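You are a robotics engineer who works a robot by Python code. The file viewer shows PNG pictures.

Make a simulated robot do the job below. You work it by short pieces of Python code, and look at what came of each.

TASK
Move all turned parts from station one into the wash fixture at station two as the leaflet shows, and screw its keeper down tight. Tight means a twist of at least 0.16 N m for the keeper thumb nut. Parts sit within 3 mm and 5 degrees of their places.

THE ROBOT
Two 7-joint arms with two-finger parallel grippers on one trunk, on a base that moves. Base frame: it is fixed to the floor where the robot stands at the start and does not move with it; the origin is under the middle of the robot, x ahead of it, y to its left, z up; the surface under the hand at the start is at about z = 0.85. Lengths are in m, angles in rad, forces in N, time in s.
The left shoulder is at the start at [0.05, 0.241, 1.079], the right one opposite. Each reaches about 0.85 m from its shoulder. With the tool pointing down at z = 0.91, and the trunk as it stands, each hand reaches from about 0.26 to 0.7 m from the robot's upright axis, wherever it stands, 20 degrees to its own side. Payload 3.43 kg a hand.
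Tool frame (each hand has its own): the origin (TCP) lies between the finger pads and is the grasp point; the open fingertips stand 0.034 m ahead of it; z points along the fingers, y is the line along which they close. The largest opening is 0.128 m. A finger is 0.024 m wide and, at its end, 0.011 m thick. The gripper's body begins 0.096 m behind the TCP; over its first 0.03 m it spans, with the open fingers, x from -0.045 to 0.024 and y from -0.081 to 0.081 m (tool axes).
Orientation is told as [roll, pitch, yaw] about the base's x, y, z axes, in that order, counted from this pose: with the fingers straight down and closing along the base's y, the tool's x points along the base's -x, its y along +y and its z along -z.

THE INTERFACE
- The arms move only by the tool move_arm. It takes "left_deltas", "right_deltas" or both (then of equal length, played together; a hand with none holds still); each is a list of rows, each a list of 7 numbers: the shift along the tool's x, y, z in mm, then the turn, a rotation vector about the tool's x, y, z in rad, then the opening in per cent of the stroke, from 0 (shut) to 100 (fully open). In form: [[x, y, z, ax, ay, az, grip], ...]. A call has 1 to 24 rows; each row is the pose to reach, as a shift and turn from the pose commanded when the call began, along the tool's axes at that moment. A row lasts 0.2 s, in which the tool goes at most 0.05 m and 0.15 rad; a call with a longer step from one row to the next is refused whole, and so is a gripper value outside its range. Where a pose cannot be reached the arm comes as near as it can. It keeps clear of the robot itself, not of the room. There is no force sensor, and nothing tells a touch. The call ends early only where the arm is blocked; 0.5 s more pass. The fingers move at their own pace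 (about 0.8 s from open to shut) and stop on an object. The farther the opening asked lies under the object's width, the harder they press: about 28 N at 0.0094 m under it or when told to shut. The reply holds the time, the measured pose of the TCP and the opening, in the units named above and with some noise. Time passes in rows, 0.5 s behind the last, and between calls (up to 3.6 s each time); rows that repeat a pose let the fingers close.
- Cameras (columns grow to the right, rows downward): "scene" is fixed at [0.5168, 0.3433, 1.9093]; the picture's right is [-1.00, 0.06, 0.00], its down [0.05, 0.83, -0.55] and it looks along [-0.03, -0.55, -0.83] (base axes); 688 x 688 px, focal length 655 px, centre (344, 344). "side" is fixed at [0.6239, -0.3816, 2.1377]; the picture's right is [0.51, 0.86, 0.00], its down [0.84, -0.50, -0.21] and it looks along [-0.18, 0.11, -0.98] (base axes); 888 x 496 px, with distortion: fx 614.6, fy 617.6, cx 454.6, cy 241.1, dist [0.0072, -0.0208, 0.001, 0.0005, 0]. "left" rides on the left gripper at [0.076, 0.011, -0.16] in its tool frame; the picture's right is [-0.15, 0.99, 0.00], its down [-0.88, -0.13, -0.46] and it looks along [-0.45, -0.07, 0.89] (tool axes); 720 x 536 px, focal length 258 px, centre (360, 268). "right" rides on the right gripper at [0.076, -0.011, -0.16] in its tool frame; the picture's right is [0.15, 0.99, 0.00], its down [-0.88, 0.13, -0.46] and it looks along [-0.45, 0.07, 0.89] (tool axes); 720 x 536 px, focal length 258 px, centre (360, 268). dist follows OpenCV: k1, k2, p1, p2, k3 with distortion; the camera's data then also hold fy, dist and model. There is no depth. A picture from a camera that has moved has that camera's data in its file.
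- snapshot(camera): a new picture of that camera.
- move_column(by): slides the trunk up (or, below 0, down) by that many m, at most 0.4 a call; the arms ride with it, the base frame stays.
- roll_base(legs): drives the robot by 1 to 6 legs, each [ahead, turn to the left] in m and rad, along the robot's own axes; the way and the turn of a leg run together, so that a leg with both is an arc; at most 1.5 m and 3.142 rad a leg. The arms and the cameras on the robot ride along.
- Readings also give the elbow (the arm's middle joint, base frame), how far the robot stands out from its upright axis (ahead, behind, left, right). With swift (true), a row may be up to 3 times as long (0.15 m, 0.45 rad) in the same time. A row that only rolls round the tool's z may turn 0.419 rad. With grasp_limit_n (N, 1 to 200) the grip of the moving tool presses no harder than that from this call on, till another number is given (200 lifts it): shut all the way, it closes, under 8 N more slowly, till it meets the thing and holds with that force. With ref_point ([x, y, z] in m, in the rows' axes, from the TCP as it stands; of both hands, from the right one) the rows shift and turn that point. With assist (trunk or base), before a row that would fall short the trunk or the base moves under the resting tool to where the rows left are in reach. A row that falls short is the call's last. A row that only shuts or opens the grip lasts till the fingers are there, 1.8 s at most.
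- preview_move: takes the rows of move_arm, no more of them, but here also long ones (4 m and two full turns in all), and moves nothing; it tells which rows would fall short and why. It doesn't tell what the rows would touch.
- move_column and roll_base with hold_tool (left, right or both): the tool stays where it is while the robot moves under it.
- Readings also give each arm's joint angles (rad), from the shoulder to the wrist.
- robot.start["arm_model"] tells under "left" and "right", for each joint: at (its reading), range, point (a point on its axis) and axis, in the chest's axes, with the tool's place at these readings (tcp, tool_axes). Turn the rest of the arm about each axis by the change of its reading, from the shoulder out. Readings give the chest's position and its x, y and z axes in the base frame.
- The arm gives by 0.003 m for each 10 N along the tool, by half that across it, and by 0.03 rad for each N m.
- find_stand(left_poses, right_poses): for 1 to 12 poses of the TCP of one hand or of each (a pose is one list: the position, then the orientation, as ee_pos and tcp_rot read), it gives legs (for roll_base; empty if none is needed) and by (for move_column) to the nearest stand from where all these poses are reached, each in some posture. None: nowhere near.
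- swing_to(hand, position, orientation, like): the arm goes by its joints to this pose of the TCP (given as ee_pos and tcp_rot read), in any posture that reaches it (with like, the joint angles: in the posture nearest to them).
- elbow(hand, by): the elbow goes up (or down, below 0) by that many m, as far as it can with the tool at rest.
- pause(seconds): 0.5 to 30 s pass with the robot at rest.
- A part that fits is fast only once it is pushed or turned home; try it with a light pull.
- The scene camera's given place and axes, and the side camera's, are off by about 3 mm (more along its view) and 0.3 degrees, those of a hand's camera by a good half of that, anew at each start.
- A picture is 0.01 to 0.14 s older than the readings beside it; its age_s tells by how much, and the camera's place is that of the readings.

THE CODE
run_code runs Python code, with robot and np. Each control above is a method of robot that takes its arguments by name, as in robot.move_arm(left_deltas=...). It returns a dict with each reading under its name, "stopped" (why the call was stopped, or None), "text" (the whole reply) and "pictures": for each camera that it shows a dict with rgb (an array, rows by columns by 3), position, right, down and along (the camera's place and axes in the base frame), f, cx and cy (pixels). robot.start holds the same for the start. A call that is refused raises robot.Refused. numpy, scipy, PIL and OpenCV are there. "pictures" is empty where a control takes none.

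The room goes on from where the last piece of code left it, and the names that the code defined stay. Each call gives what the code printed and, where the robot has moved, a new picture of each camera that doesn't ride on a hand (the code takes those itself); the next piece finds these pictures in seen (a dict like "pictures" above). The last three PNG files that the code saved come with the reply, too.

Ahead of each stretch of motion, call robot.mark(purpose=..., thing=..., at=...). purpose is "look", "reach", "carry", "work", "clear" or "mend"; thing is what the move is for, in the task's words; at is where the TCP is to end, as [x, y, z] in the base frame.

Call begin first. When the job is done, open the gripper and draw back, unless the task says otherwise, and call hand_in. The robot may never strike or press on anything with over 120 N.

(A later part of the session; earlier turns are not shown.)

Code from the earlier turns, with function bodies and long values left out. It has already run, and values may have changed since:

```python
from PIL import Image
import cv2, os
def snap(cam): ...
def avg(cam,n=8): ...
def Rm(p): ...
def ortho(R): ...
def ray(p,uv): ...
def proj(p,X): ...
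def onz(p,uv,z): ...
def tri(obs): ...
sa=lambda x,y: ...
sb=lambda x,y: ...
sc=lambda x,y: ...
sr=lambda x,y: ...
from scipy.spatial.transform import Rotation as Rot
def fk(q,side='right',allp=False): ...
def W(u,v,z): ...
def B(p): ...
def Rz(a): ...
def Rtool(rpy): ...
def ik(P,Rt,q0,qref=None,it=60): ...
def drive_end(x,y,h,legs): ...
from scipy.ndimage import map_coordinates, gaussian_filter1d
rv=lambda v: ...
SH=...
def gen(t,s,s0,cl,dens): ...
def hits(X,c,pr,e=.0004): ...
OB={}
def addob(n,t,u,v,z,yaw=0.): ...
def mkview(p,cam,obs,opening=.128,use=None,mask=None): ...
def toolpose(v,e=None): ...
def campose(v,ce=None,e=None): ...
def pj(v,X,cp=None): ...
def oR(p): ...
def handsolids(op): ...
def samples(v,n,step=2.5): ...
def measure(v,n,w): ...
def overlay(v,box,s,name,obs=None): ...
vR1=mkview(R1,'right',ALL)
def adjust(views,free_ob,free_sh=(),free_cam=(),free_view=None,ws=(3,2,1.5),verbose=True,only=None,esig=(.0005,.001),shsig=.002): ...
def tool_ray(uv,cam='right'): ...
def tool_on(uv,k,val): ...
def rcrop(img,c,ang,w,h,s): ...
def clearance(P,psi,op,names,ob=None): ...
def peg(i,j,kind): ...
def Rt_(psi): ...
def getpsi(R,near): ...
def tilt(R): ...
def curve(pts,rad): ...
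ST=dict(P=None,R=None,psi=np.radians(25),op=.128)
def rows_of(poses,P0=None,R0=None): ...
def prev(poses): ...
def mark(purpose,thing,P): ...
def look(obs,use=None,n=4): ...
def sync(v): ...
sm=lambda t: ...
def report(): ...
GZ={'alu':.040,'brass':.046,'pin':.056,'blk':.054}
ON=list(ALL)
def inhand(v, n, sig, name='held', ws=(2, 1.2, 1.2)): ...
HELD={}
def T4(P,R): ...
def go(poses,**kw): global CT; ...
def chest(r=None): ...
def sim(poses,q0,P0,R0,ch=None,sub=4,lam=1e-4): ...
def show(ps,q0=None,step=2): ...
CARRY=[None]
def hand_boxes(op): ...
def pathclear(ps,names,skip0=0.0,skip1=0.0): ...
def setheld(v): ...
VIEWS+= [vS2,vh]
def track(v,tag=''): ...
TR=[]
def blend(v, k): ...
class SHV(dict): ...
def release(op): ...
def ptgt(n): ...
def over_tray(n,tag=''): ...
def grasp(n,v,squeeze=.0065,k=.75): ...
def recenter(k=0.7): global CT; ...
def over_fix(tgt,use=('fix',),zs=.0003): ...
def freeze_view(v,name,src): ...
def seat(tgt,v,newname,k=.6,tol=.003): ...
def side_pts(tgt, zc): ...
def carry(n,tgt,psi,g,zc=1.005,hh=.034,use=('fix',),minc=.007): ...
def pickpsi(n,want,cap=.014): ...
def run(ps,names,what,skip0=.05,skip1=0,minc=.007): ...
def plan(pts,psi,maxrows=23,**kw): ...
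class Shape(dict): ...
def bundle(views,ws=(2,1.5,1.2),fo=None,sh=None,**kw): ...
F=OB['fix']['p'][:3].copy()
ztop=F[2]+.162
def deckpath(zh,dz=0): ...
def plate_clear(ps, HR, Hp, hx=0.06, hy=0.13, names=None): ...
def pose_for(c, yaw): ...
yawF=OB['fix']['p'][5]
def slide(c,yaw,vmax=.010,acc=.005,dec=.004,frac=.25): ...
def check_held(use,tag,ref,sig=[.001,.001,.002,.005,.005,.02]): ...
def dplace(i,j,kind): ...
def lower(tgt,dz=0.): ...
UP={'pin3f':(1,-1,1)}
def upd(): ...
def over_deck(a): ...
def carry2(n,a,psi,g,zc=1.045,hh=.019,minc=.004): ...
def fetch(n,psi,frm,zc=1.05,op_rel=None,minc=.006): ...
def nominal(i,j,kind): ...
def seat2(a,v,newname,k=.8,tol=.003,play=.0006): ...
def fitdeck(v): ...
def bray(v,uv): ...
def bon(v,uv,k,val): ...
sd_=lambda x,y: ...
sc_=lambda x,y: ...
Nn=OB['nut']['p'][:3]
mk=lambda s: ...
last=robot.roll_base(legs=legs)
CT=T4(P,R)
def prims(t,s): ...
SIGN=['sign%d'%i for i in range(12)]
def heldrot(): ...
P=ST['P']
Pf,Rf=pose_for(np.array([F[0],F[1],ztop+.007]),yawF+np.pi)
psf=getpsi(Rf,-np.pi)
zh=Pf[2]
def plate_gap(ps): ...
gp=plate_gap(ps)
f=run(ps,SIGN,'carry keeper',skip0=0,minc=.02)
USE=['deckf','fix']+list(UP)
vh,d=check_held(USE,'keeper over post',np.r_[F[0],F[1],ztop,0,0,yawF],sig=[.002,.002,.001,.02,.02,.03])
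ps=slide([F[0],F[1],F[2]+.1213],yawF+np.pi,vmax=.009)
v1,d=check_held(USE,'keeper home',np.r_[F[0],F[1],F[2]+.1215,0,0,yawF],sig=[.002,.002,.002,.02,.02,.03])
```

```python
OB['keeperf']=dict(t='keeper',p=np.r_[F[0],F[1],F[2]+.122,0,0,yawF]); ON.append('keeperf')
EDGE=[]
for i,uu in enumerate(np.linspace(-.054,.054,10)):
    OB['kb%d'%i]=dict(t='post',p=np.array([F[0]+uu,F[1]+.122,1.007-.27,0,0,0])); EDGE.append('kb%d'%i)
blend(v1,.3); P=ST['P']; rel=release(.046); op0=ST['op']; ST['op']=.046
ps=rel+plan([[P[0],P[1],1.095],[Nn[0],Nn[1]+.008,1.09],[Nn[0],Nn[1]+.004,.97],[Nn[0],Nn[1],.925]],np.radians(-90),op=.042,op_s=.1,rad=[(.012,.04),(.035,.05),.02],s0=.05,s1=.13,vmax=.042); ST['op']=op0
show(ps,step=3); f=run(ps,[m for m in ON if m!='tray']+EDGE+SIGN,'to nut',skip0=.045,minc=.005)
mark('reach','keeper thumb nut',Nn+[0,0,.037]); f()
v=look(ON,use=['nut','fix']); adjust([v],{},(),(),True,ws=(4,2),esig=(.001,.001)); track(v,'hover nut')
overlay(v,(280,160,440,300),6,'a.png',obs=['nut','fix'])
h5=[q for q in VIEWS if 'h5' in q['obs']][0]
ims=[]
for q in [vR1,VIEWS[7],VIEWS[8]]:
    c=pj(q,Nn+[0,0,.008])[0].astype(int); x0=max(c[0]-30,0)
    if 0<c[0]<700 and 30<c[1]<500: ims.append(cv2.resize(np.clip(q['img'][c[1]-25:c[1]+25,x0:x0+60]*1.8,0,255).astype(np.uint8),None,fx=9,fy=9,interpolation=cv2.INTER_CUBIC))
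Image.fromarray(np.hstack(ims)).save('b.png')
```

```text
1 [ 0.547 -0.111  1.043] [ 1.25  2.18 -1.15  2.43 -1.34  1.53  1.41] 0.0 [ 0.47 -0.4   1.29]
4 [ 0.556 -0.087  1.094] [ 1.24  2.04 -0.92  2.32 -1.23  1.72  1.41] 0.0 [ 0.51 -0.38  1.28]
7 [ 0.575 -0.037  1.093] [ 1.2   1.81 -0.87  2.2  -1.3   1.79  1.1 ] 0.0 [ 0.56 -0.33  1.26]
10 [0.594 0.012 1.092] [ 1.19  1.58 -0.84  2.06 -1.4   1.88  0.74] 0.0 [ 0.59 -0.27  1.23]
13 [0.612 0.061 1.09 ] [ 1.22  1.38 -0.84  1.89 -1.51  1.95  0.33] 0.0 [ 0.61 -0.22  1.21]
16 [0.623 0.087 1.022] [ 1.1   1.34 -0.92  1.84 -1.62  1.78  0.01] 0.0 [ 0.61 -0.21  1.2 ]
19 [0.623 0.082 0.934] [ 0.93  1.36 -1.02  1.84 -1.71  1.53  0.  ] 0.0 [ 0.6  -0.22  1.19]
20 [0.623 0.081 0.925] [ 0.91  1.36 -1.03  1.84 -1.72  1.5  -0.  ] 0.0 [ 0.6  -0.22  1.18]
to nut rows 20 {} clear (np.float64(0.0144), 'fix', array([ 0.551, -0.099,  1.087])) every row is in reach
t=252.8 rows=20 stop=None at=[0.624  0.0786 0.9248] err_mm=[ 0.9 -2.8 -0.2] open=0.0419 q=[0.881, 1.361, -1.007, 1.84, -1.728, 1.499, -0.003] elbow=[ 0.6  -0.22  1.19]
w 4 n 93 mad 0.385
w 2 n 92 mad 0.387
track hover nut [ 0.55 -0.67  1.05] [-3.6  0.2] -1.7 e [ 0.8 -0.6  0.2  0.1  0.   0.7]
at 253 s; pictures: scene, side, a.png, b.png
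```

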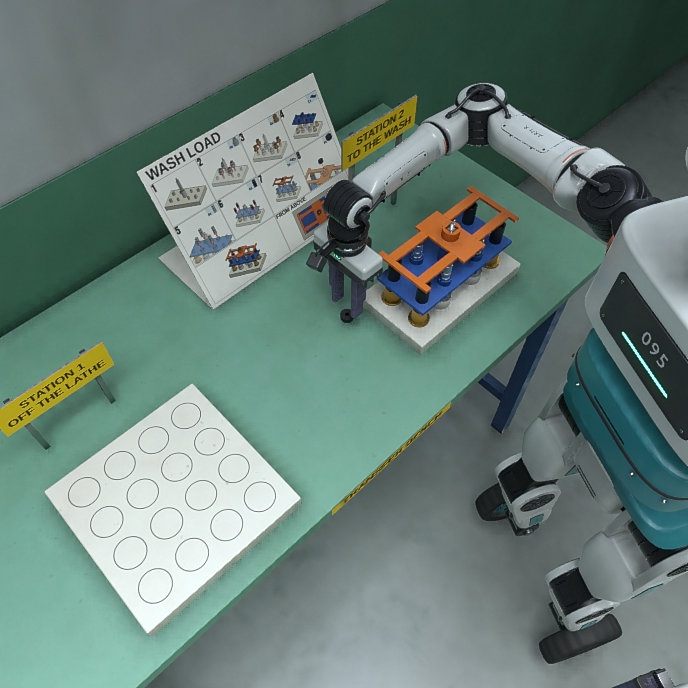

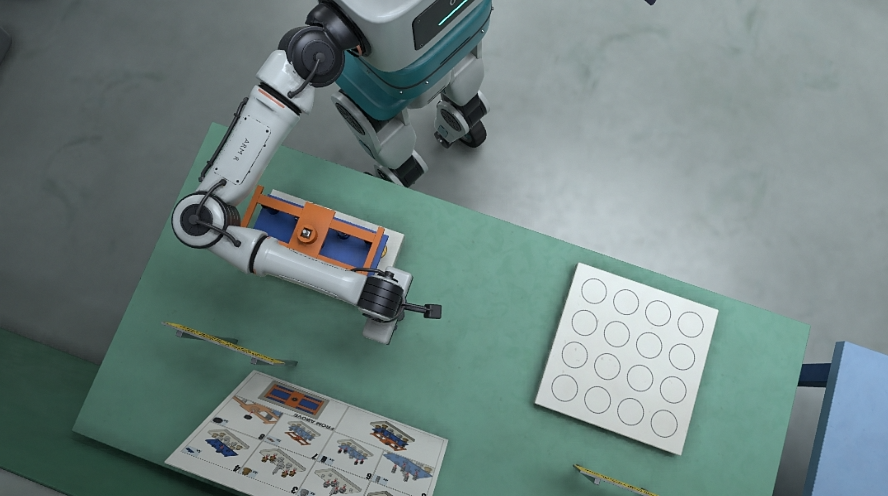

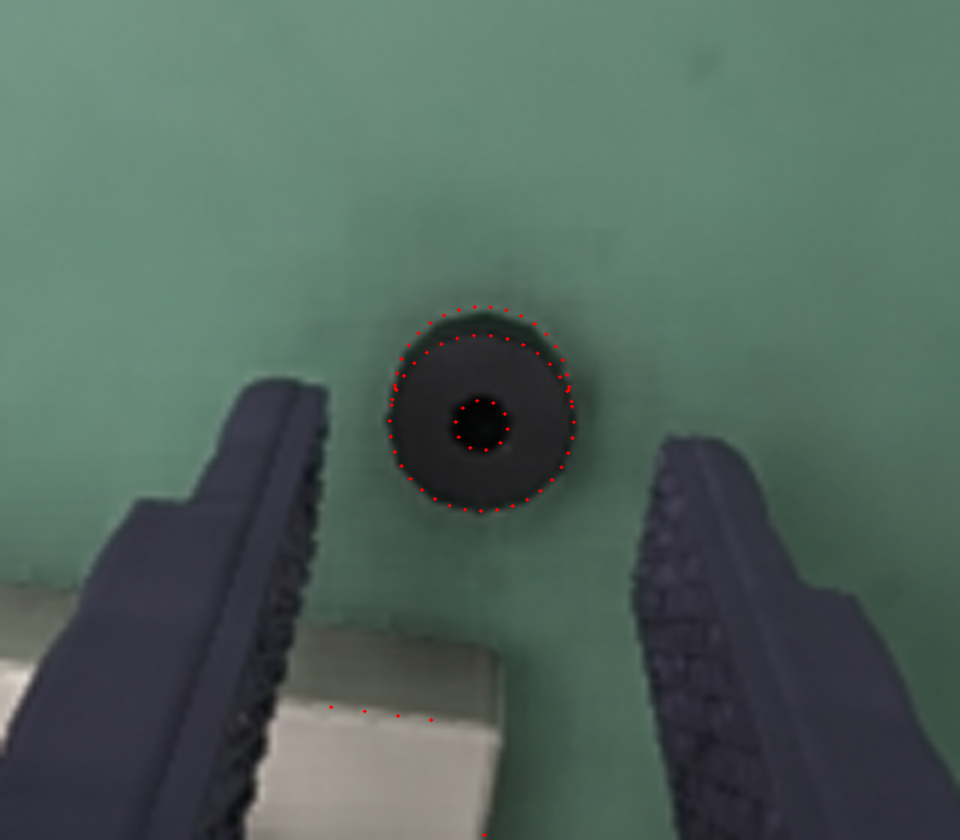

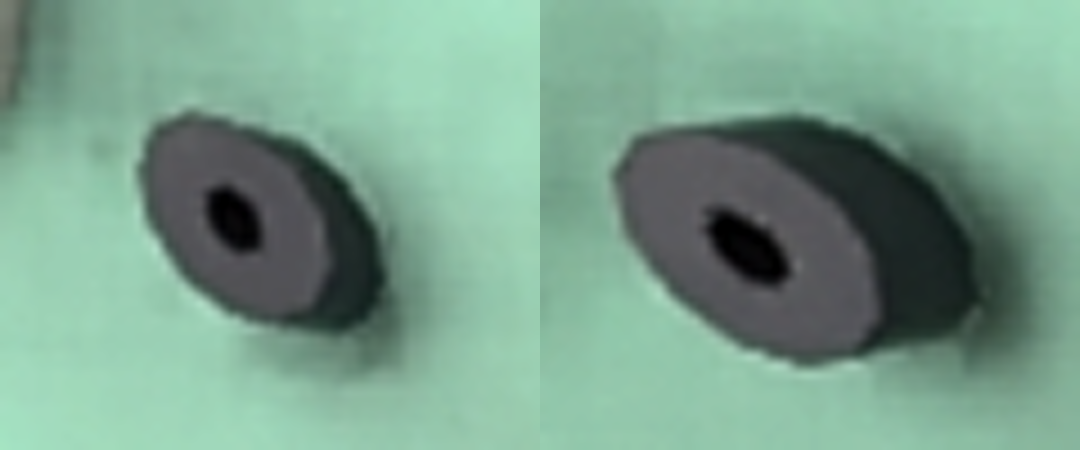

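```python
SH['nut'].update(z0=.004,h=.016,rb=.004)
_p4=prims
def prims(t,s):
    if t=='nut': return [('cyl',0,0,s['r'],s['z0'],s['h'],'tbs'),('circ',0,0,s['rb'],s['h'],0)]
    return _p4(t,s)
VIEWS.append(v); nv=[q for q in VIEWS if 'nut' in q['use']]
OB['nut']['p'][2]=.8505
Ms,sd=adjust(nv,{'nut':[.002,.002,0,0,0,0]},('nut',),(),None,ws=(2,1.2,1.0),shsig=.002,only=['nut'])
print(len(Ms),OB['nut']['p'],{k:round(float(x)*1000,1) for k,x in SH['nut'].items()})
v['use']=['nut']; adjust([v],{},(),(),True,ws=(2,1.2),esig=(.001,.001),verbose=False); TR.pop(); track(v,'hover nut')
Nn=OB['nut']['p'][:3].copy(); GZ['nut']=.0378
def polyangle(v,c,z,r=.0134,N=12):
    # direction of one corner of the twelve-sided rim, seen at height z
    a=np.arange(0,2*np.pi,np.radians(2)); rs=np.arange(r-.002,r+.002,.0001)
    X=np.stack([c[0]+rs[None]*np.cos(a)[:,None],c[1]+rs[None]*np.sin(a)[:,None],np.full((len(a),len(rs)),z)],-1)
    uv=pj(v,X.reshape(-1,3)); pr=np.stack([map_coordinates(v['img'][...,k],[uv[:,1],uv[:,0]],order=3).reshape(len(a),-1) for k in range(3)],-1)
    g=np.linalg.norm(gaussian_filter1d(pr,3,axis=1,order=1),axis=2); g=np.maximum(g-.6*g.max(1,keepdims=True),0)**2; rr=(g*rs).sum(1)/(g.sum(1)+1e-12)
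    ok=np.ones(len(a),bool); P,Rt=toolpose(v); pos,_=campose(v); Xe=np.c_[c[0]+(r+.001)*np.cos(a),c[1]+(r+.001)*np.sin(a),np.full(len(a),z)]
    for prm in handsolids(v['open']): ok&=~hits((Xe-P)@Rt,Rt.T@(pos-P),prm,0)
    A=np.c_[np.ones(len(a)),np.cos(a),np.sin(a),np.cos(2*a),np.sin(2*a),np.cos(N*a),np.sin(N*a)][ok]; co=np.linalg.lstsq(A,rr[ok],rcond=None)[0]
    return np.degrees(np.arctan2(co[6],co[5])/N)%(360/N),np.hypot(co[5],co[6])*1000
ca,amp=polyangle(v,Nn,Nn[2]+SH['nut']['h']); print('corner at',ca,amp)
fl=(ca+15)%30; dpsi=(fl+15)%30-15; print('turn for flats',dpsi)
blend(v,.85); P=Nn+[0,0,GZ['nut']]; mid=P.copy(); mid[2]=ST['P'][2]-.3*(ST['P'][2]-P[2])
ps=plan([mid,P],np.radians(-90+np.clip(dpsi,-8,8)),rad=.01,dec=.005); print(pathclear(ps,EDGE+list(UP)))
```

```text
w 2 n 354 mad 0.243
w 1.2 n 350 mad 0.229
w 1.0 n 349 mad 0.226
8 [0.6232 0.0814 0.8505 0.     0.     0.    ] {'r': 13.5, 'h': 15.7, 'rb': 3.9, 'z0': 5.6}
track hover nut [ 0.59 -0.79  0.79] [-3.7  0.1] -2.4 e [ 0.9 -0.7 -0.1 -0.1 -0.1 -0. ]
corner at 6.28833680236338 0.06682212492139393
turn for flats -8.711663197636618
(np.float64(0.0179), 'kb9', array([0.623, 0.081, 0.911]))
at 253 s; pictures: none, as the robot has not moved
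```

```python
ps.append((ps[-1][0],ps[-1][1],.021,ps[-1][3])); r=go(ps)
g=look(ON,use=['nut']); adjust([g],{},(),(),True,ws=(3,2,1.2),esig=(.0008,.001),verbose=False); track(g,'grasp nut')
OB['held']=dict(t='nut',p=OB['nut']['p'].copy()); inhand(g,'nut',[.002,.002,0,0,0,0])
overlay(g,(310,190,410,290),7,'a.png',obs=['nut'])
assert .024<r['right_opening']<.0285
ON.remove('nut'); blend(g,.5); P=ST['P']; CARRY[0]=(.0135,.038)
ps0=np.radians(50); hov=np.array([F[0],F[1],ztop+.005])-Rt_(ps0)@HELD['p']; zh=hov[2]
ps=plan([[P[0],P[1]+.004,zh+.012],[hov[0],hov[1],zh+.012],hov],ps0,rad=[(.05,.04),(.025,.01)],s0=.09,s1=.012,vmax=.045,dec=.007,wmax=.16,maxrows=24)
show(ps,step=3); f=run(ps,[m for m in ON if m!='tray']+EDGE+SIGN,'carry nut',skip0=0,minc=.004)
```

```text
t=254.7 rows=5 stop=None at=[0.6236 0.0803 0.8879] err_mm=[ 0.5 -1.1 -0.4] open=0.0265 q=[0.817, 1.333, -1.038, 1.808, -1.78, 1.408, 0.131] elbow=[ 0.6  -0.22  1.18]
track grasp nut [ 0.33 -0.49 -0.46] [ 0.1 -2.6] 0.7 e [-0.1  0.6 -0.5  0.   0.   0. ]
in hand mm [-0.42  0.14 36.66] axis [ 0.0036  0.0022 -1.    ] n 52 mad 0.28 sd [0.15, 0.11]
1 [0.623 0.082 0.899] [ 0.83  1.34 -1.03  1.82 -1.77  1.44  0.13] 0.0 [ 0.6  -0.22  1.18]
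4 [0.623 0.084 1.004] [ 1.02  1.36 -0.91  1.86 -1.65  1.71  0.03] 0.0 [ 0.6  -0.21  1.2 ]
7 [0.623 0.085 1.055] [ 1.13  1.33 -0.86  1.84 -1.6   1.86 -0.43] 0.0 [ 0.61 -0.2   1.2 ]
10 [0.613 0.06  1.093] [ 1.18  1.39 -0.81  1.9  -1.51  1.95 -0.88] 0.0 [ 0.61 -0.22  1.22]
13 [0.595 0.014 1.095] [ 1.15  1.59 -0.81  2.05 -1.4   1.87 -1.35] 0.0 [ 0.59 -0.27  1.24]
16 [ 0.577 -0.033  1.095] [ 1.17  1.8  -0.86  2.19 -1.31  1.77 -1.87] 0.0 [ 0.56 -0.33  1.26]
19 [ 0.559 -0.081  1.095] [ 1.26  2.01 -0.95  2.31 -1.24  1.72 -2.43] 0.0 [ 0.51 -0.37  1.28]
22 [ 0.547 -0.111  1.083] [ 1.31  2.15 -1.04  2.38 -1.25  1.68 -2.61] 0.0 [ 0.48 -0.4   1.28]
carry nut rows 22 {'swift': True} clear (np.float64(0.0036), 'fix', array([ 0.547, -0.111,  1.083])) every row is in reach
Traceback (most recent call last):
  File "code65", line 10, in <module>
    show(ps,step=3); f=run(ps,[m for m in ON if m!='tray']+EDGE+SIGN,'carry nut',skip0=0,minc=.004)
                       ~~~^^^^^^^^^^^^^^^^^^^^^^^^^^^^^^^^^^^^^^^^^^^^^^^^^^^^^^^^^^^^^^^^^^^^^^^^^
  File "code29", line 8, in run
    assert 'every row' in pr['text'] and c[0]>minc,what
           ^^^^^^^^^^^^^^^^^^^^^^^^^^^^^^^^^^^^^^^
AssertionError: carry nut
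at 255 s; pictures: scene, side, a.png
```

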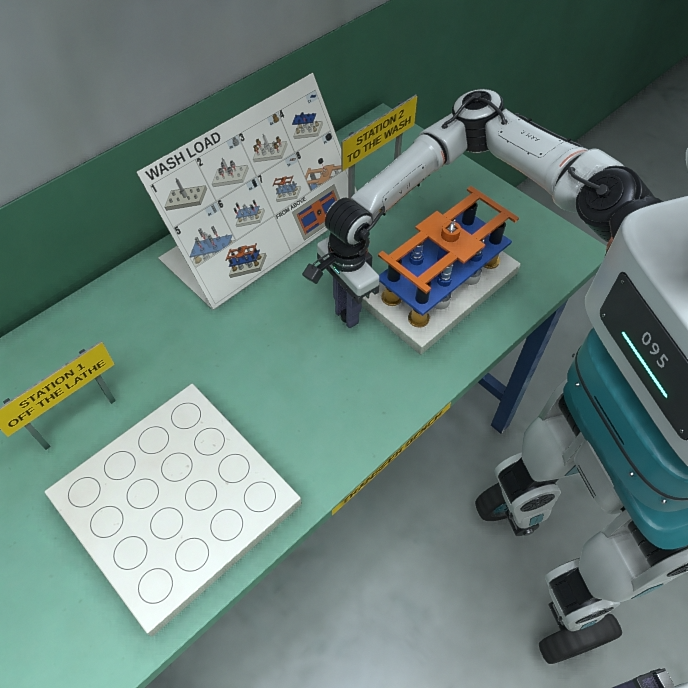

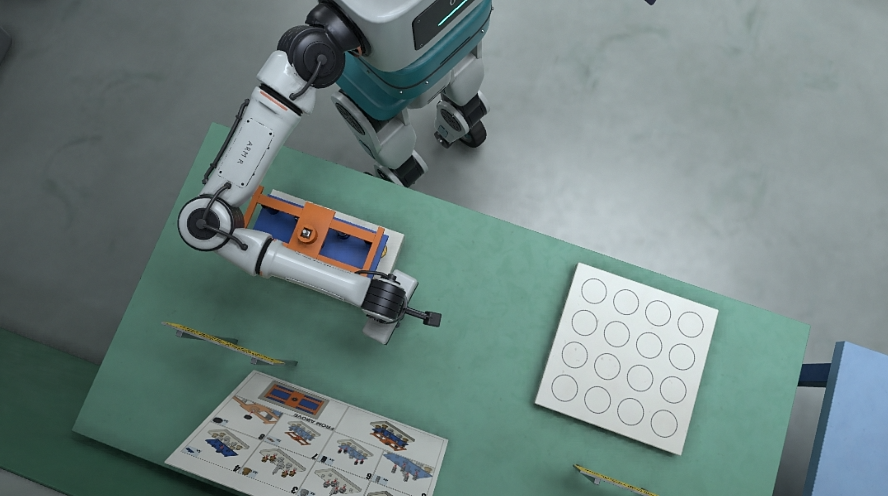

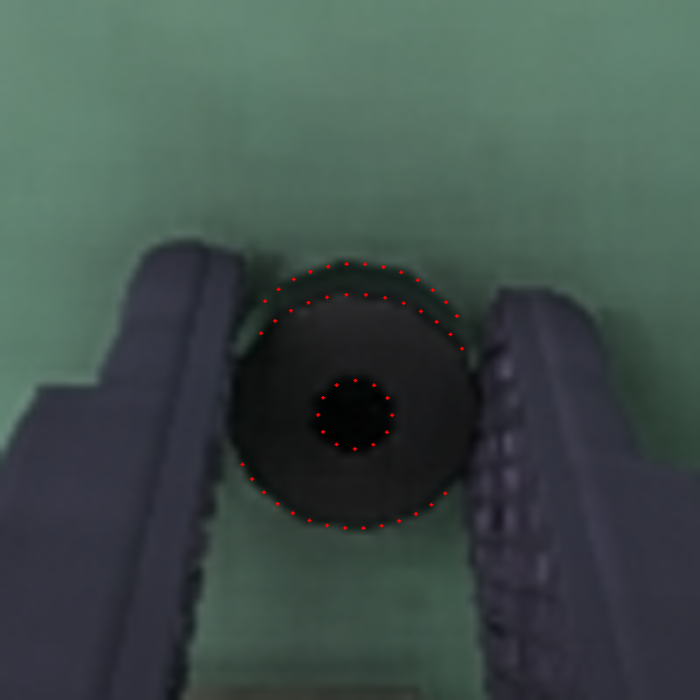

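```python
hov=np.array([F[0],F[1],ztop+.006])-Rt_(ps0)@HELD['p']; zh=hov[2]
ps=plan([[P[0],P[1]+.004,zh+.012],[hov[0],hov[1],zh+.012],hov],ps0,rad=[(.05,.04),(.025,.01)],s0=.09,s1=.012,vmax=.045,dec=.007,wmax=.148,maxrows=24)
f=run(ps,[m for m in ON if m!='tray']+EDGE+SIGN,'carry nut',skip0=0,minc=.003)
mark('carry','keeper thumb nut',F+[0,0,.162+.037]); f(); print([l for l in last['text'].split('\n') if 'allow' in l])
def keeper_view(held=True,free=True):
    v=look(ON+(['held'] if held else []),use=['keeperf','deckf','fix'])
    if held: setheld(v)
    fo={'keeperf':[.0004,.0004,.001,.01,.01,.03],'deckf':[.0002,.0002,.0001,.002,.002,.02]} if free else {}
    adjust([v],fo,(),(),True,ws=(5,3,2,1.5,1.2),esig=(.0008,.001),verbose=False); upd()
    print('keeper',np.round((OB['keeperf']['p']-OB['fix']['p'])*1000,1),'deck',np.round((OB['deckf']['p']-OB['fix']['p'])*1000,1)); return v
vh=keeper_view(); track(vh,'nut over stud')
setheld(vh); inhand(vh,'held',[.001,.001,.0003,0,0,0]); print('nut - stud top',(OB['held']['p'][:3]-[F[0],F[1],ztop])*1000)
overlay(vh,(120,20,620,330),2.8,'a.png',obs=['held','keeperf','deckf','fix'])
```

```text
carry nut rows 23 {} clear (np.float64(0.0046), 'fix', array([ 0.547, -0.111,  1.084])) every row is in reach
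t=259.6 rows=23 stop=None at=[ 0.5465 -0.1121  1.0843] err_mm=[-0.7 -1.1  0.8] open=0.0265 q=[1.351, 2.143, -1.042, 2.377, -1.236, 1.716, -2.604] elbow=[ 0.48 -0.4   1.27]
["right joints allow a turn about the tool's z of: [5.934, -0.349]"]
keeper [  0.5  -0.4 122.8  -0.5   4.4  -1.1] deck [-0.  -0.2 56.8  0.3 -0.7 -1.7]
track nut over stud [ 0.11 -0.41  0.15] [-0.   2.4] -0.1 e [-1.   1.6 -0.4  0.3 -0.4  0.2]
in hand mm [-0.54  0.41 36.66] axis [ 0.0036  0.0022 -1.    ] n 46 mad 0.33 sd [0.16, 0.19, 0.29]
nut - stud top [-0.1284  0.1287  6.4958]
at 260 s; pictures: scene, side, a.png
```

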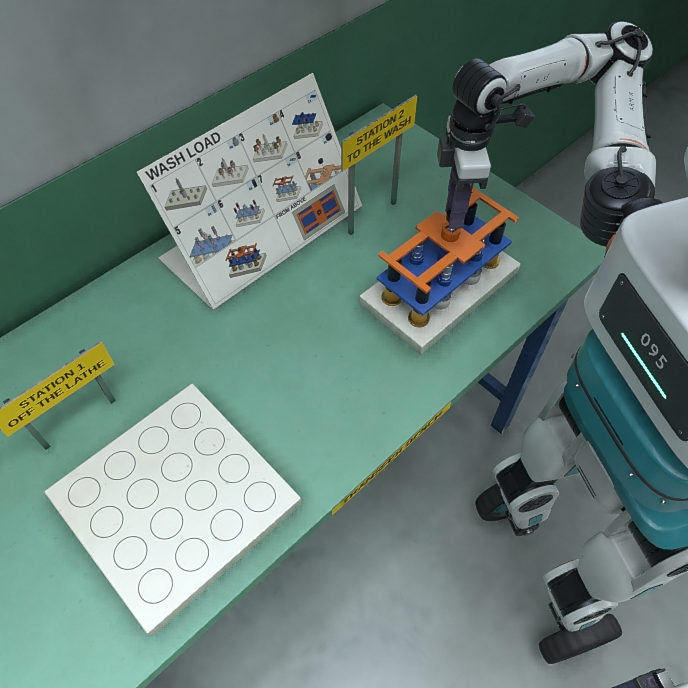

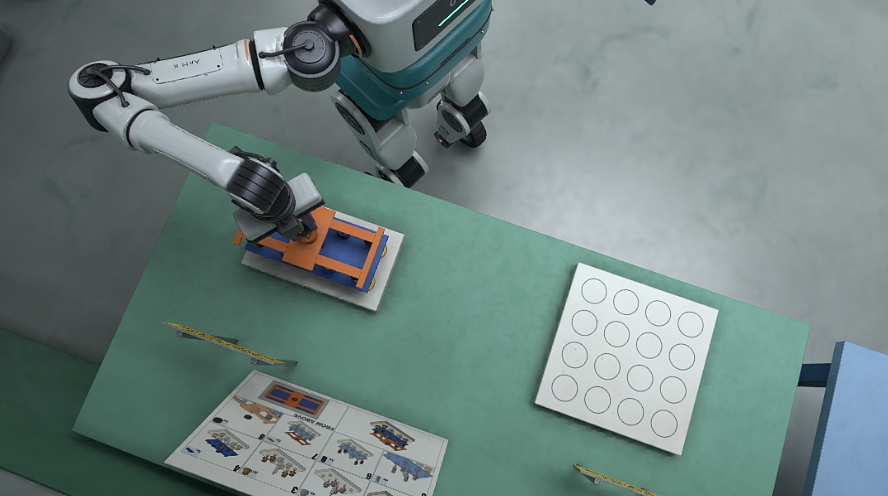

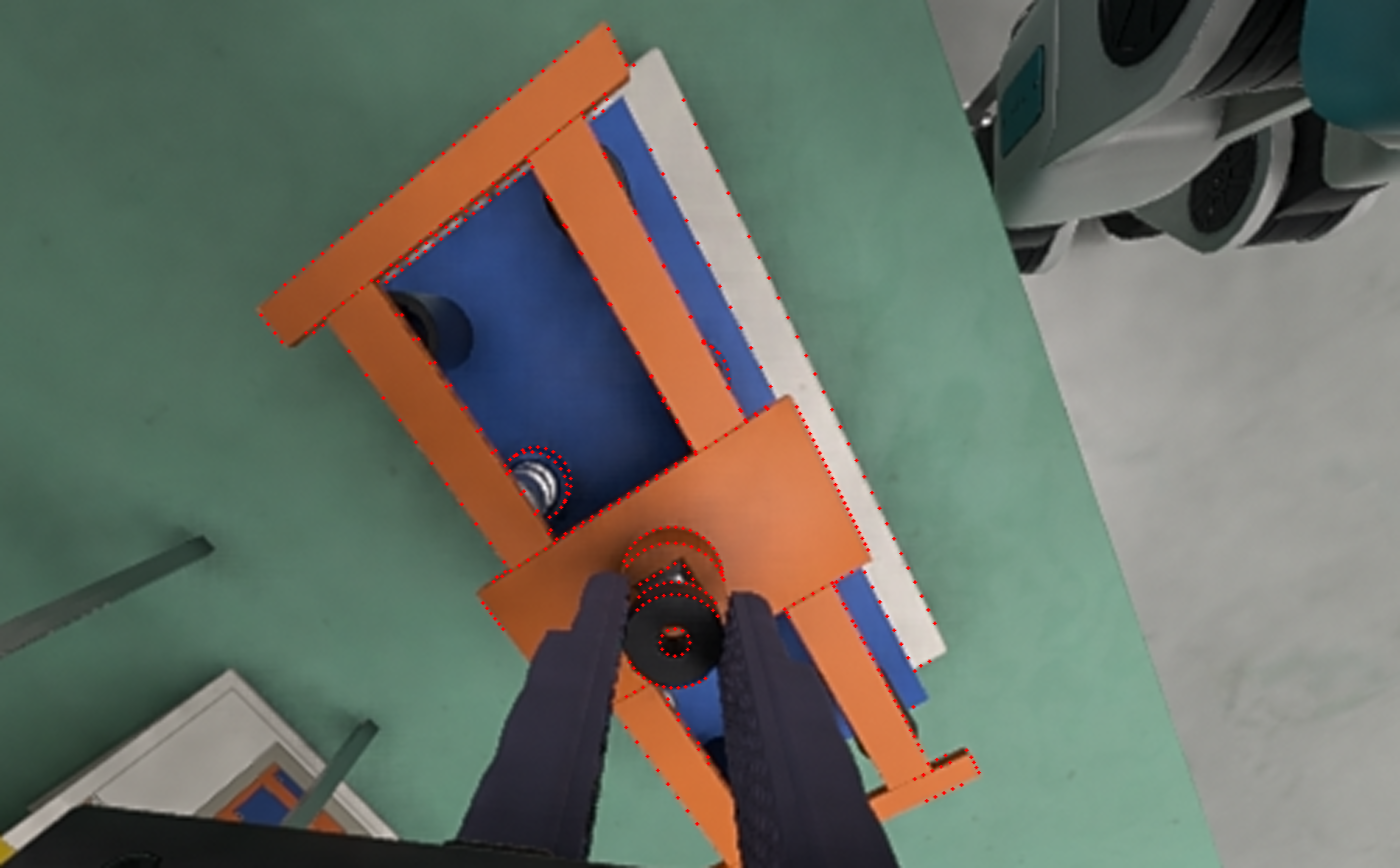

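```python
blend(vh,.8); AX=np.array([F[0],F[1],0.]); HELD['p'][1]=.0003
def nutpose(h,psi,op=None,off=(0,0)):
    R=Rt_(psi); return (AX+[off[0],off[1],ztop+h]-R@HELD['p'],R,ST['op'] if op is None else op,psi)
ps=[nutpose(h,ps0) for h in(.004,.001,-.0015,-.0035)]
go(ps)
def nut_state(tag,held=True,sig=[.0007,.0007,.001,0,0,0]):
    v=keeper_view(); track(v,tag); setheld(v); p0=HELD['p'].copy(); inhand(v,'held',sig); HELD['p']=p0; setheld(v)
    print(tag,'nut - stud top (rigid in hand)',np.round((OB['held']['p'][:3]-[F[0],F[1],ztop])*1000,2)); return v
vn=nut_state('on stud')
overlay(vn,(300,170,420,290),7,'a.png',obs=['held','keeperf'])
```

```text
t=260.8 rows=4 stop=None at=[ 0.5467 -0.1128  1.0737] err_mm=[-0.6 -1.6 -0.3] open=0.0265 q=[1.344, 2.152, -1.08, 2.386, -1.264, 1.682, -2.609] elbow=[ 0.48 -0.4   1.27]
keeper [  0.4  -0.5 122.8  -0.4   4.4  -0.5] deck [ 0.2 -0.1 56.8  0.4 -0.8 -1.5]
track on stud [ 0.74 -0.56  0.1 ] [-0.4  3.6] -1.3 e [-0.4  0.3  0.5  0.1 -0.1  0.1]
in hand mm [-0.45  0.36 36.68] axis [ 0.0036  0.0022 -1.    ] n 47 mad 0.35 sd [0.23, 0.29, 0.74]
on stud nut - stud top (rigid in hand) [ 0.61 -0.25 -3.52]
at 261 s; pictures: scene, side, a.png
```

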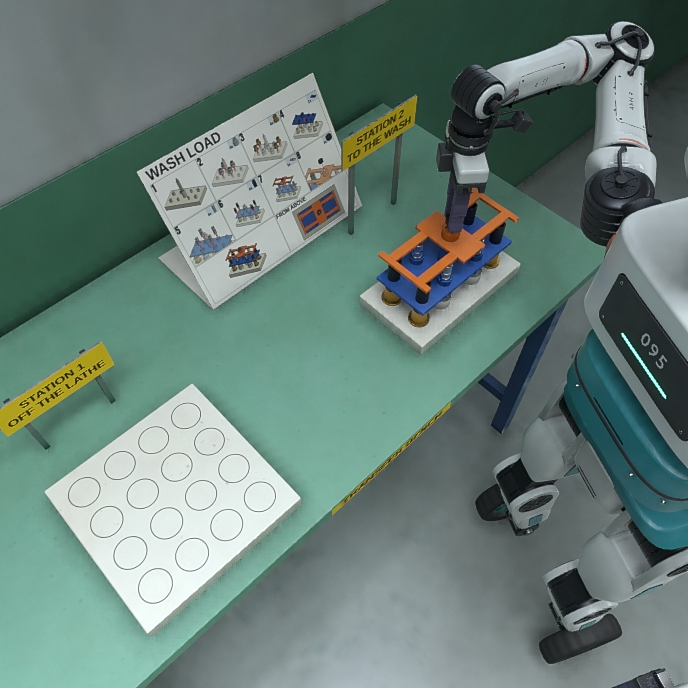

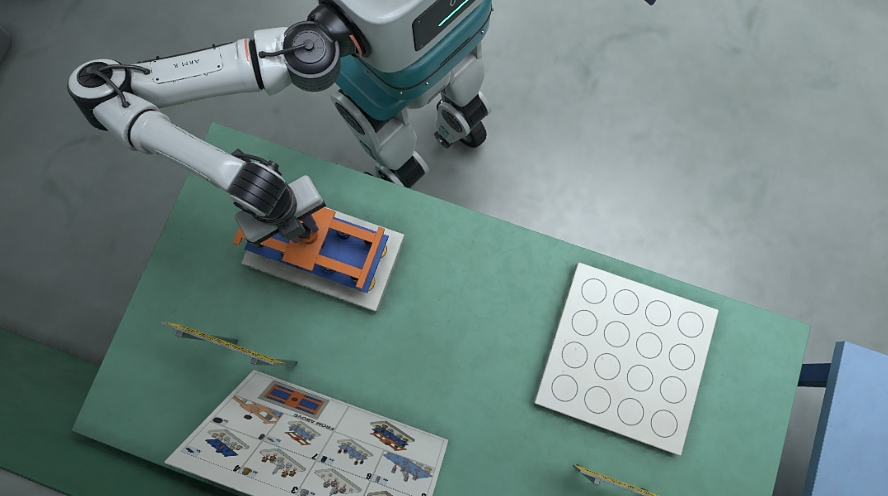

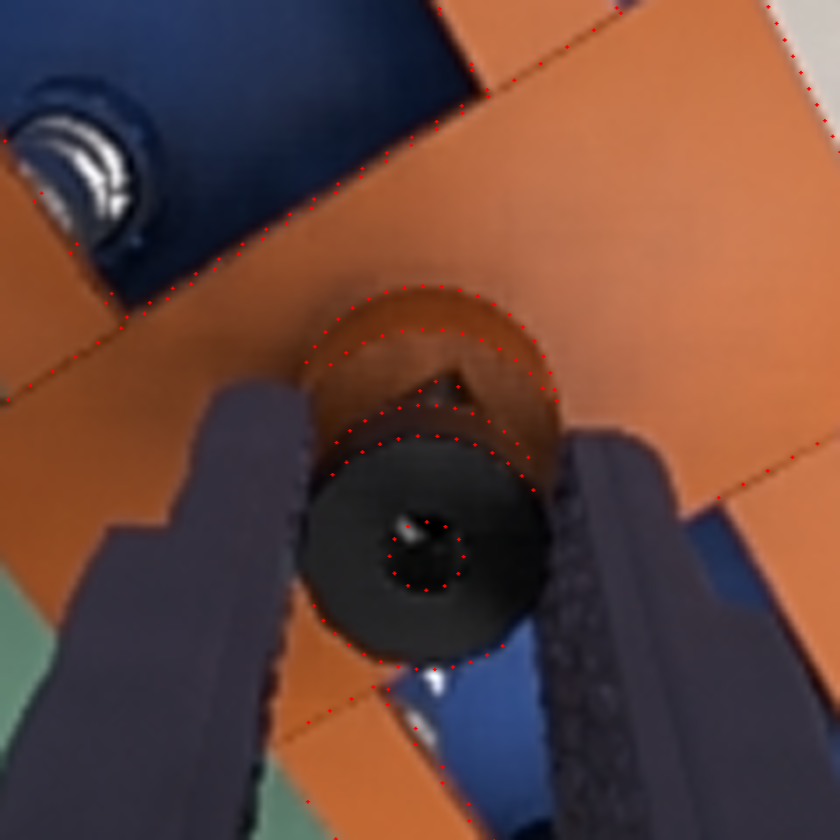

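```python
blend(vn,.5)
go([nutpose(h,ps0) for h in(-.0055,-.0075,-.009)])
vn=nut_state('on stud')
overlay(vn,(300,170,420,290),7,'a.png',obs=['held','keeperf'])
```

```text
t=261.6 rows=3 stop=None at=[ 0.5471 -0.113   1.0707] err_mm=[-0.1 -1.8  2.2] open=0.0265 q=[1.342, 2.155, -1.096, 2.393, -1.276, 1.667, -2.611] elbow=[ 0.48 -0.41  1.27]
keeper [  0.6  -0.5 122.8   0.6   5.9   0. ] deck [ 0.3 -0.1 56.8  0.6 -0.8 -0.6]
track on stud [ 0.61 -0.64  1.46] [0.5 4.5] -2.3 e [ 0.5 -0.3  0.2 -0.1 -0.5 -0. ]
in hand mm [-0.33  0.33 36.68] axis [ 0.0036  0.0022 -1.    ] n 48 mad 0.29 sd [0.22, 0.28, 0.73]
on stud nut - stud top (rigid in hand) [ 0.15 -0.34 -7.59]
at 262 s; pictures: scene, side, a.png
```

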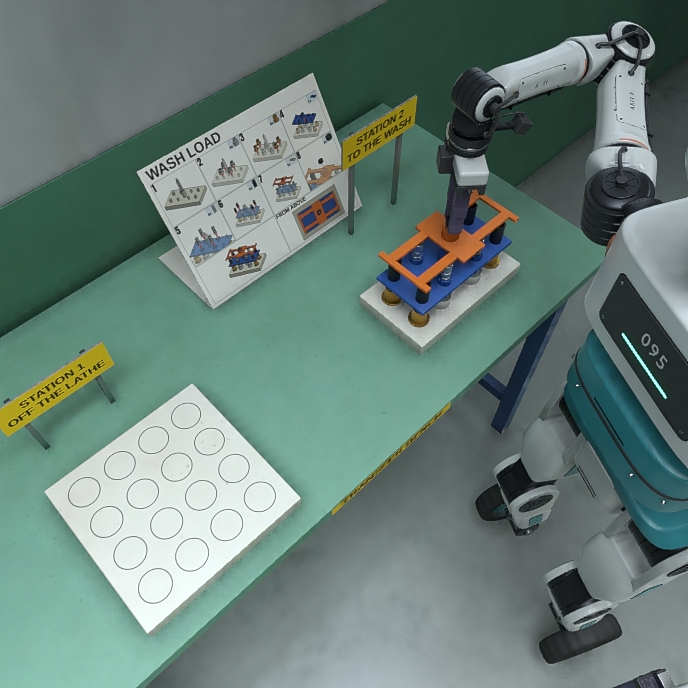

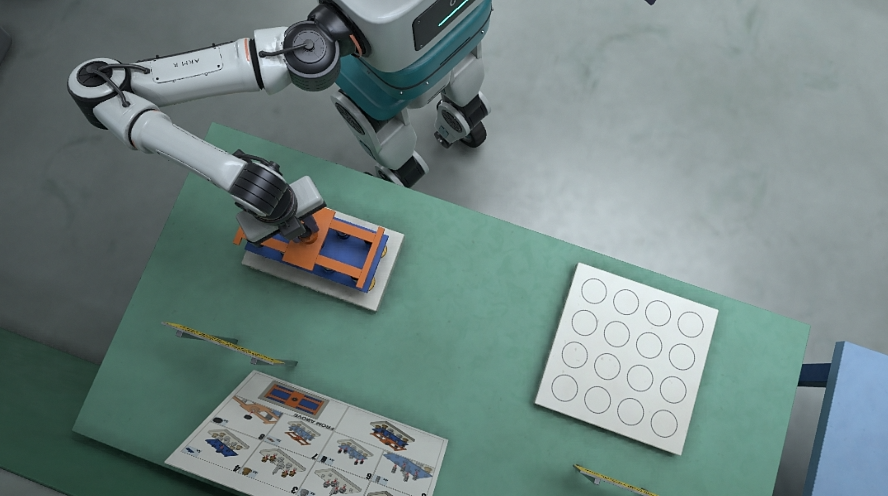

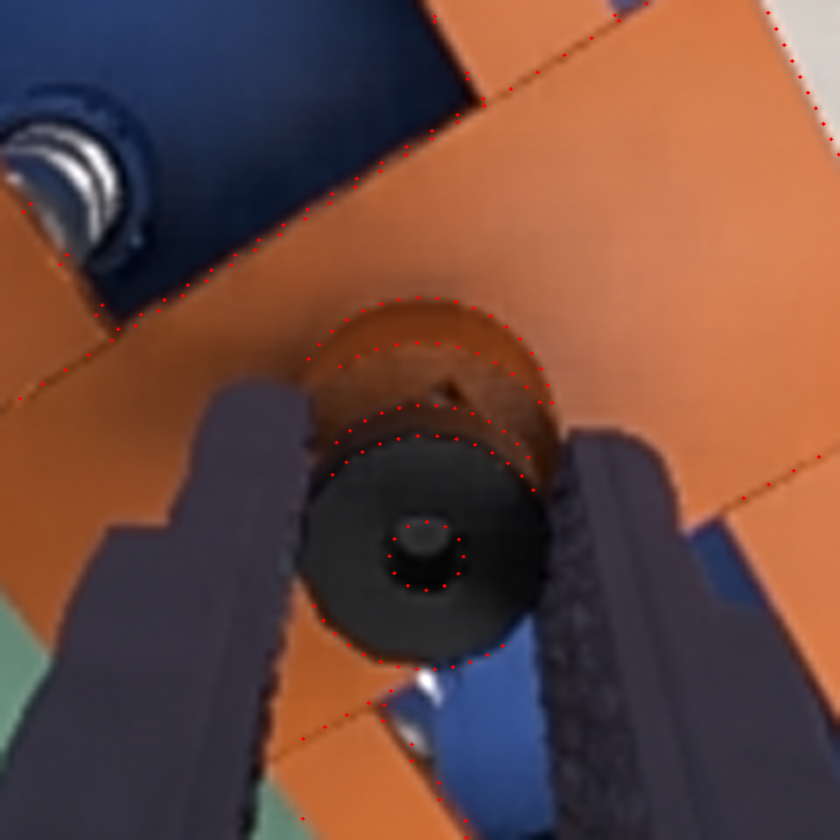

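```python
def rows_of(poses,P0=None,R0=None):
    P0=ST['P'] if P0 is None else P0; R0=ST['R'] if R0 is None else R0; rows=[]; pv=np.zeros(3)
    for P,R,op,_ in poses:
        w=Rot.from_matrix(R0.T@R).as_rotvec(); m=np.linalg.norm(w)
        if m>.3:
            w2=w*(1-2*np.pi/m)
            if np.linalg.norm(w2-pv)<np.linalg.norm(w-pv): w=w2
        pv=w; rows.append([float(x) for x in (*(R0.T@(P-P0)*1000),*w,np.clip(op/.128*100,0,100))])
    return rows
def ramp(total,wmax=.40,acc=.2,dec=.13):
    s=np.linspace(0,abs(total),500); v=np.minimum(wmax,np.minimum(np.sqrt(2*acc*(s+.005)),np.sqrt(2*dec*(abs(total)-s+.005))))
    T=np.r_[0,np.cumsum(np.diff(s)/(.5*(v[1:]+v[:-1])))]; N=int(np.ceil(T[-1])); return np.interp(np.arange(1,N+1)/N*T[-1],T,s)/abs(total)
def turn(psi1,h0,h1,op=None,**kw):
    p0=ST['psi']; fr=ramp(psi1-p0,**kw)
    return [nutpose(h0+(h1-h0)*f,p0+(psi1-p0)*f,op) for f in fr]
def goturn(ps,**kw):
    try: return go(ps,**kw)
    except robot.Refused as e:
        print('refused:',e); return go(ps,swift=True,**kw)
ps=turn(np.radians(-258),-.0098,-.0115,wmax=.36); print(len(ps)); pr=prev(ps)
assert 'every row' in pr['text']
mark('work','keeper thumb nut',ps[-1][0]); goturn(ps)
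vn=nut_state('after turn 1')
overlay(vn,(300,170,420,290),7,'a.png',obs=['held','keeperf'])
```

```text
17
preview 17 every row is in reach
t=265.4 rows=17 stop=None at=[ 0.5466 -0.1119  1.0689] err_mm=[-1.2 -0.9  2.9] open=0.0265 q=[0.778, 2.405, -0.86, 2.395, -1.103, 1.248, 2.606] elbow=[ 0.44 -0.38  1.39]
keeper [  0.4  -0.5 123.1  -0.3   2.4  -1.9] deck [ 0.1 -0.1 56.8  0.9 -0.8 -3.4]
track after turn 1 [ 0.44 -0.65  3.15] [-3.9  0.6] -4.7 e [-0.2  0.1 -0.6  0.   0.6 -0.2]
in hand mm [-0.62  0.17 36.82] axis [ 0.0036  0.0022 -1.    ] n 49 mad 0.36 sd [0.19, 0.3, 0.77]
after turn 1 nut - stud top (rigid in hand) [ 0.13 -0.51 -8.4 ]
at 265 s; pictures: scene, side, a.png
```

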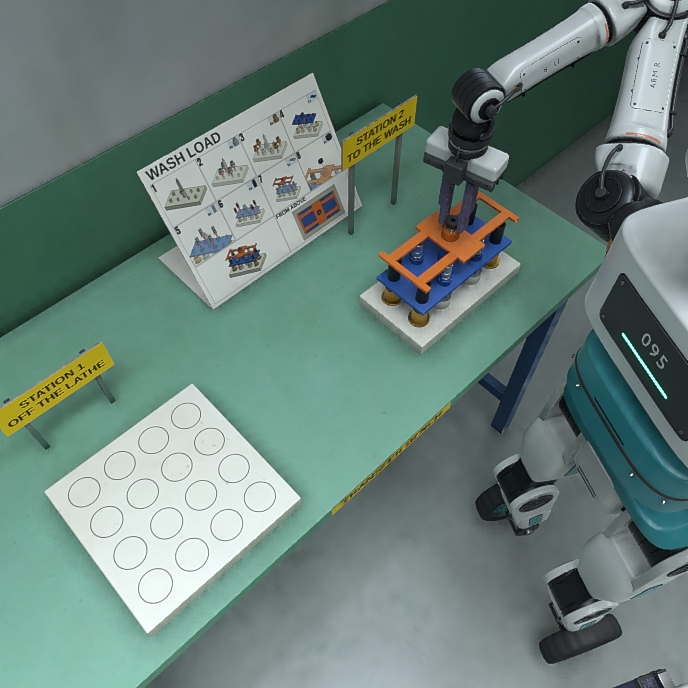

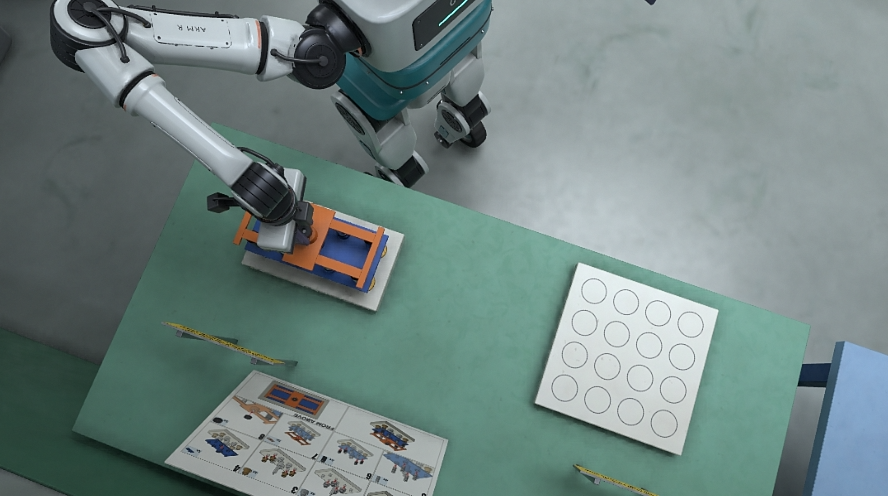

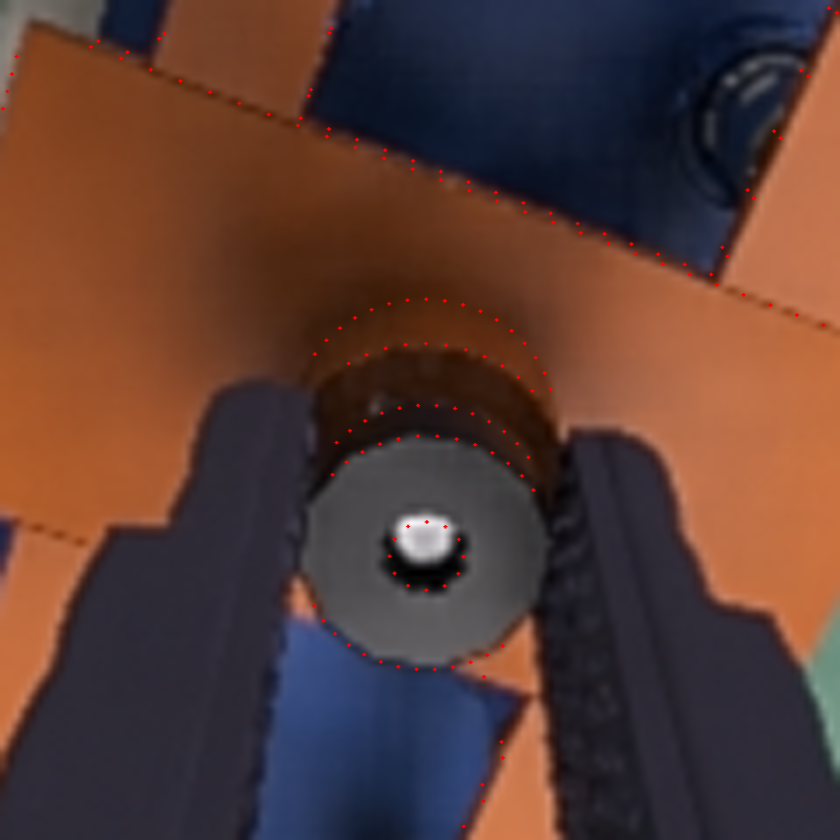

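```python
HELD['p']=np.array([0,.0003,.0375]); NH=-.0086; PITCH=.00125; PA,PB=np.radians(42),np.radians(-258); STROKES=[]
def nut_fit(v):
    # nut on the stud's axis: its height from the rim and the bore
    OB['nutf']=dict(t='nut',p=np.r_[F[0],F[1],ztop+NH,0,0,0]); v2=dict(v); v2['obs']=[m for m in v['obs'] if m!='held']+['nutf']; v2['use']=['nutf']
    Ms,sd=adjust([v2],{'nutf':[.0002,.0002,.002,0,0,0]},ws=(2,1.2,1.0),verbose=False)
    return (OB['nutf']['p'][:3]-[F[0],F[1],ztop])*1000
def keeper_view(held=False):
    v=look(ON,use=['keeperf','deckf','fix']); OB['keeperf']['p'][:5]=np.r_[F+[.0004,-.0004,.1229],0,0]; OB['deckf']['p'][:5]=np.r_[F+[0,-.0002,.0568],0,0]
    adjust([v],{'keeperf':[.0003,.0003,.0001,.006,.006,.03],'deckf':[.0002,.0002,.0001,.002,.002,.02]},(),(),True,ws=(5,3,2,1.5,1.2),esig=(.0008,.001),verbose=False); upd()
    print('keeper',np.round((OB['keeperf']['p']-OB['fix']['p'])*1000,1),'deck',np.round((OB['deckf']['p']-OB['fix']['p'])*1000,1)); return v
def regrip(psi,grip=.0215):
    ps=release(.036); op0=ST['op']; ST['op']=.036
    h0=(ST['P']+ST['R']@HELD['p'])[2]-ztop
    ps+=turn(psi,h0,NH,wmax=.40,acc=.25,dec=.2); ST['op']=op0
    ps.append((ps[-1][0],ps[-1][1],grip,ps[-1][3])); assert 'every row' in robot.preview_move(right_deltas=rows_of(ps))['text']
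    r=goturn(ps); assert r['stopped'] is None and .025<r['right_opening']<.0285
    v=keeper_view(); track(v,'regrip'); print('nut',np.round(nut_fit(v),2)); return v
def screw(psi,wmax=.38,press=.0005):
    global NH
    d=(ST['psi']-psi)/(2*np.pi)*PITCH
    ps=turn(psi,NH-press,NH-d-press,wmax=wmax); assert 'every row' in robot.preview_move(right_deltas=rows_of(ps))['text']
    r=goturn(ps); assert r['stopped'] is None; NH-=d
    v=keeper_view(); track(v,'turned'); print('nut',np.round(nut_fit(v),2),'expected',round(NH*1000,2)); STROKES.append(v); return v
print('nut',np.round(nut_fit(vn),2))
blend(vn,0); 
d=np.mean([x[2] for x in TR[-4:]],0)/1000; ST['P'][:2]+=d[:2]; CT[:2,3]+=d[:2]
for k in range(2):
    v=regrip(PA); vn=screw(PB)
overlay(vn,(300,170,420,290),6,'a.png',obs=['nutf','keeperf'])
```

```text
nut [ 0.06 -0.   -9.62]
t=270.3 rows=17 stop=None at=[ 0.5483 -0.1117  1.0709] err_mm=[ 0.7 -0.9  1.2] open=0.0265 q=[1.424, 2.131, -1.148, 2.391, -1.295, 1.714, -2.456] elbow=[ 0.49 -0.4   1.26]
keeper [  0.3  -0.2 122.9   0.4   1.2  -0.9] deck [ 0.1  0.  56.8  0.7  0.2 -1.6]
track regrip [0.51 0.34 0.66] [0.9 2.7] -2.0 e [-0.6  0.  -0.4  0.9 -0.2  0.3]
nut [ 0.02 -0.06 -9.5 ]
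t=273.8 rows=16 stop=None at=[ 0.5467 -0.112   1.0691] err_mm=[-1.  -1.5  0.9] open=0.0265 q=[0.789, 2.4, -0.866, 2.395, -1.103, 1.25, 2.602] elbow=[ 0.44 -0.38  1.39]
keeper [  0.3  -0.4 122.9  -1.4  -0.8  -2.9] deck [-0.2 -0.2 56.8  0.2 -0.1 -3.1]
track turned [-0.08  0.07  1.01] [1.8 1.7] -1.0 e [ 0.5  0.1 -0.1  0.   0.3  0.2]
nut [  0.05  -0.04 -10.98] expected -9.64
t=278.6 rows=17 stop=None at=[ 0.5468 -0.1123  1.0689] err_mm=[-0.7 -1.5  0.2] open=0.0265 q=[1.436, 2.131, -1.162, 2.398, -1.306, 1.714, -2.454] elbow=[ 0.48 -0.4   1.26]
keeper [  0.3  -0.3 122.9   0.5   2.   -0.3] deck [ 0.1 -0.  56.8  0.8  0.2 -1.5]
track regrip [0.13 0.09 0.4 ] [ 1.6 -2.5] 0.8 e [ 1.   0.5  0.4  0.8 -0.8  0.2]
nut [  0.02  -0.06 -10.72]
t=282.2 rows=16 stop=None at=[ 0.5479 -0.1108  1.0675] err_mm=[ 0.3 -0.3  0.3] open=0.0265 q=[0.805, 2.388, -0.873, 2.398, -1.119, 1.262, 2.618] elbow=[ 0.44 -0.38  1.39]
keeper [  0.4   0.2 122.9   2.6  -1.4  -0.5] deck [-0.1 -0.5 56.8 -0.4  0.1 -1.3]
track turned [0.01 0.45 0.49] [ 1.4 -1. ] -5.0 e [-0.2 -0.1 -0.7  0.5  0.4 -0.2]
nut [  0.02   0.01 -11.25] expected -10.68
at 282 s; pictures: scene, side, a.png
```

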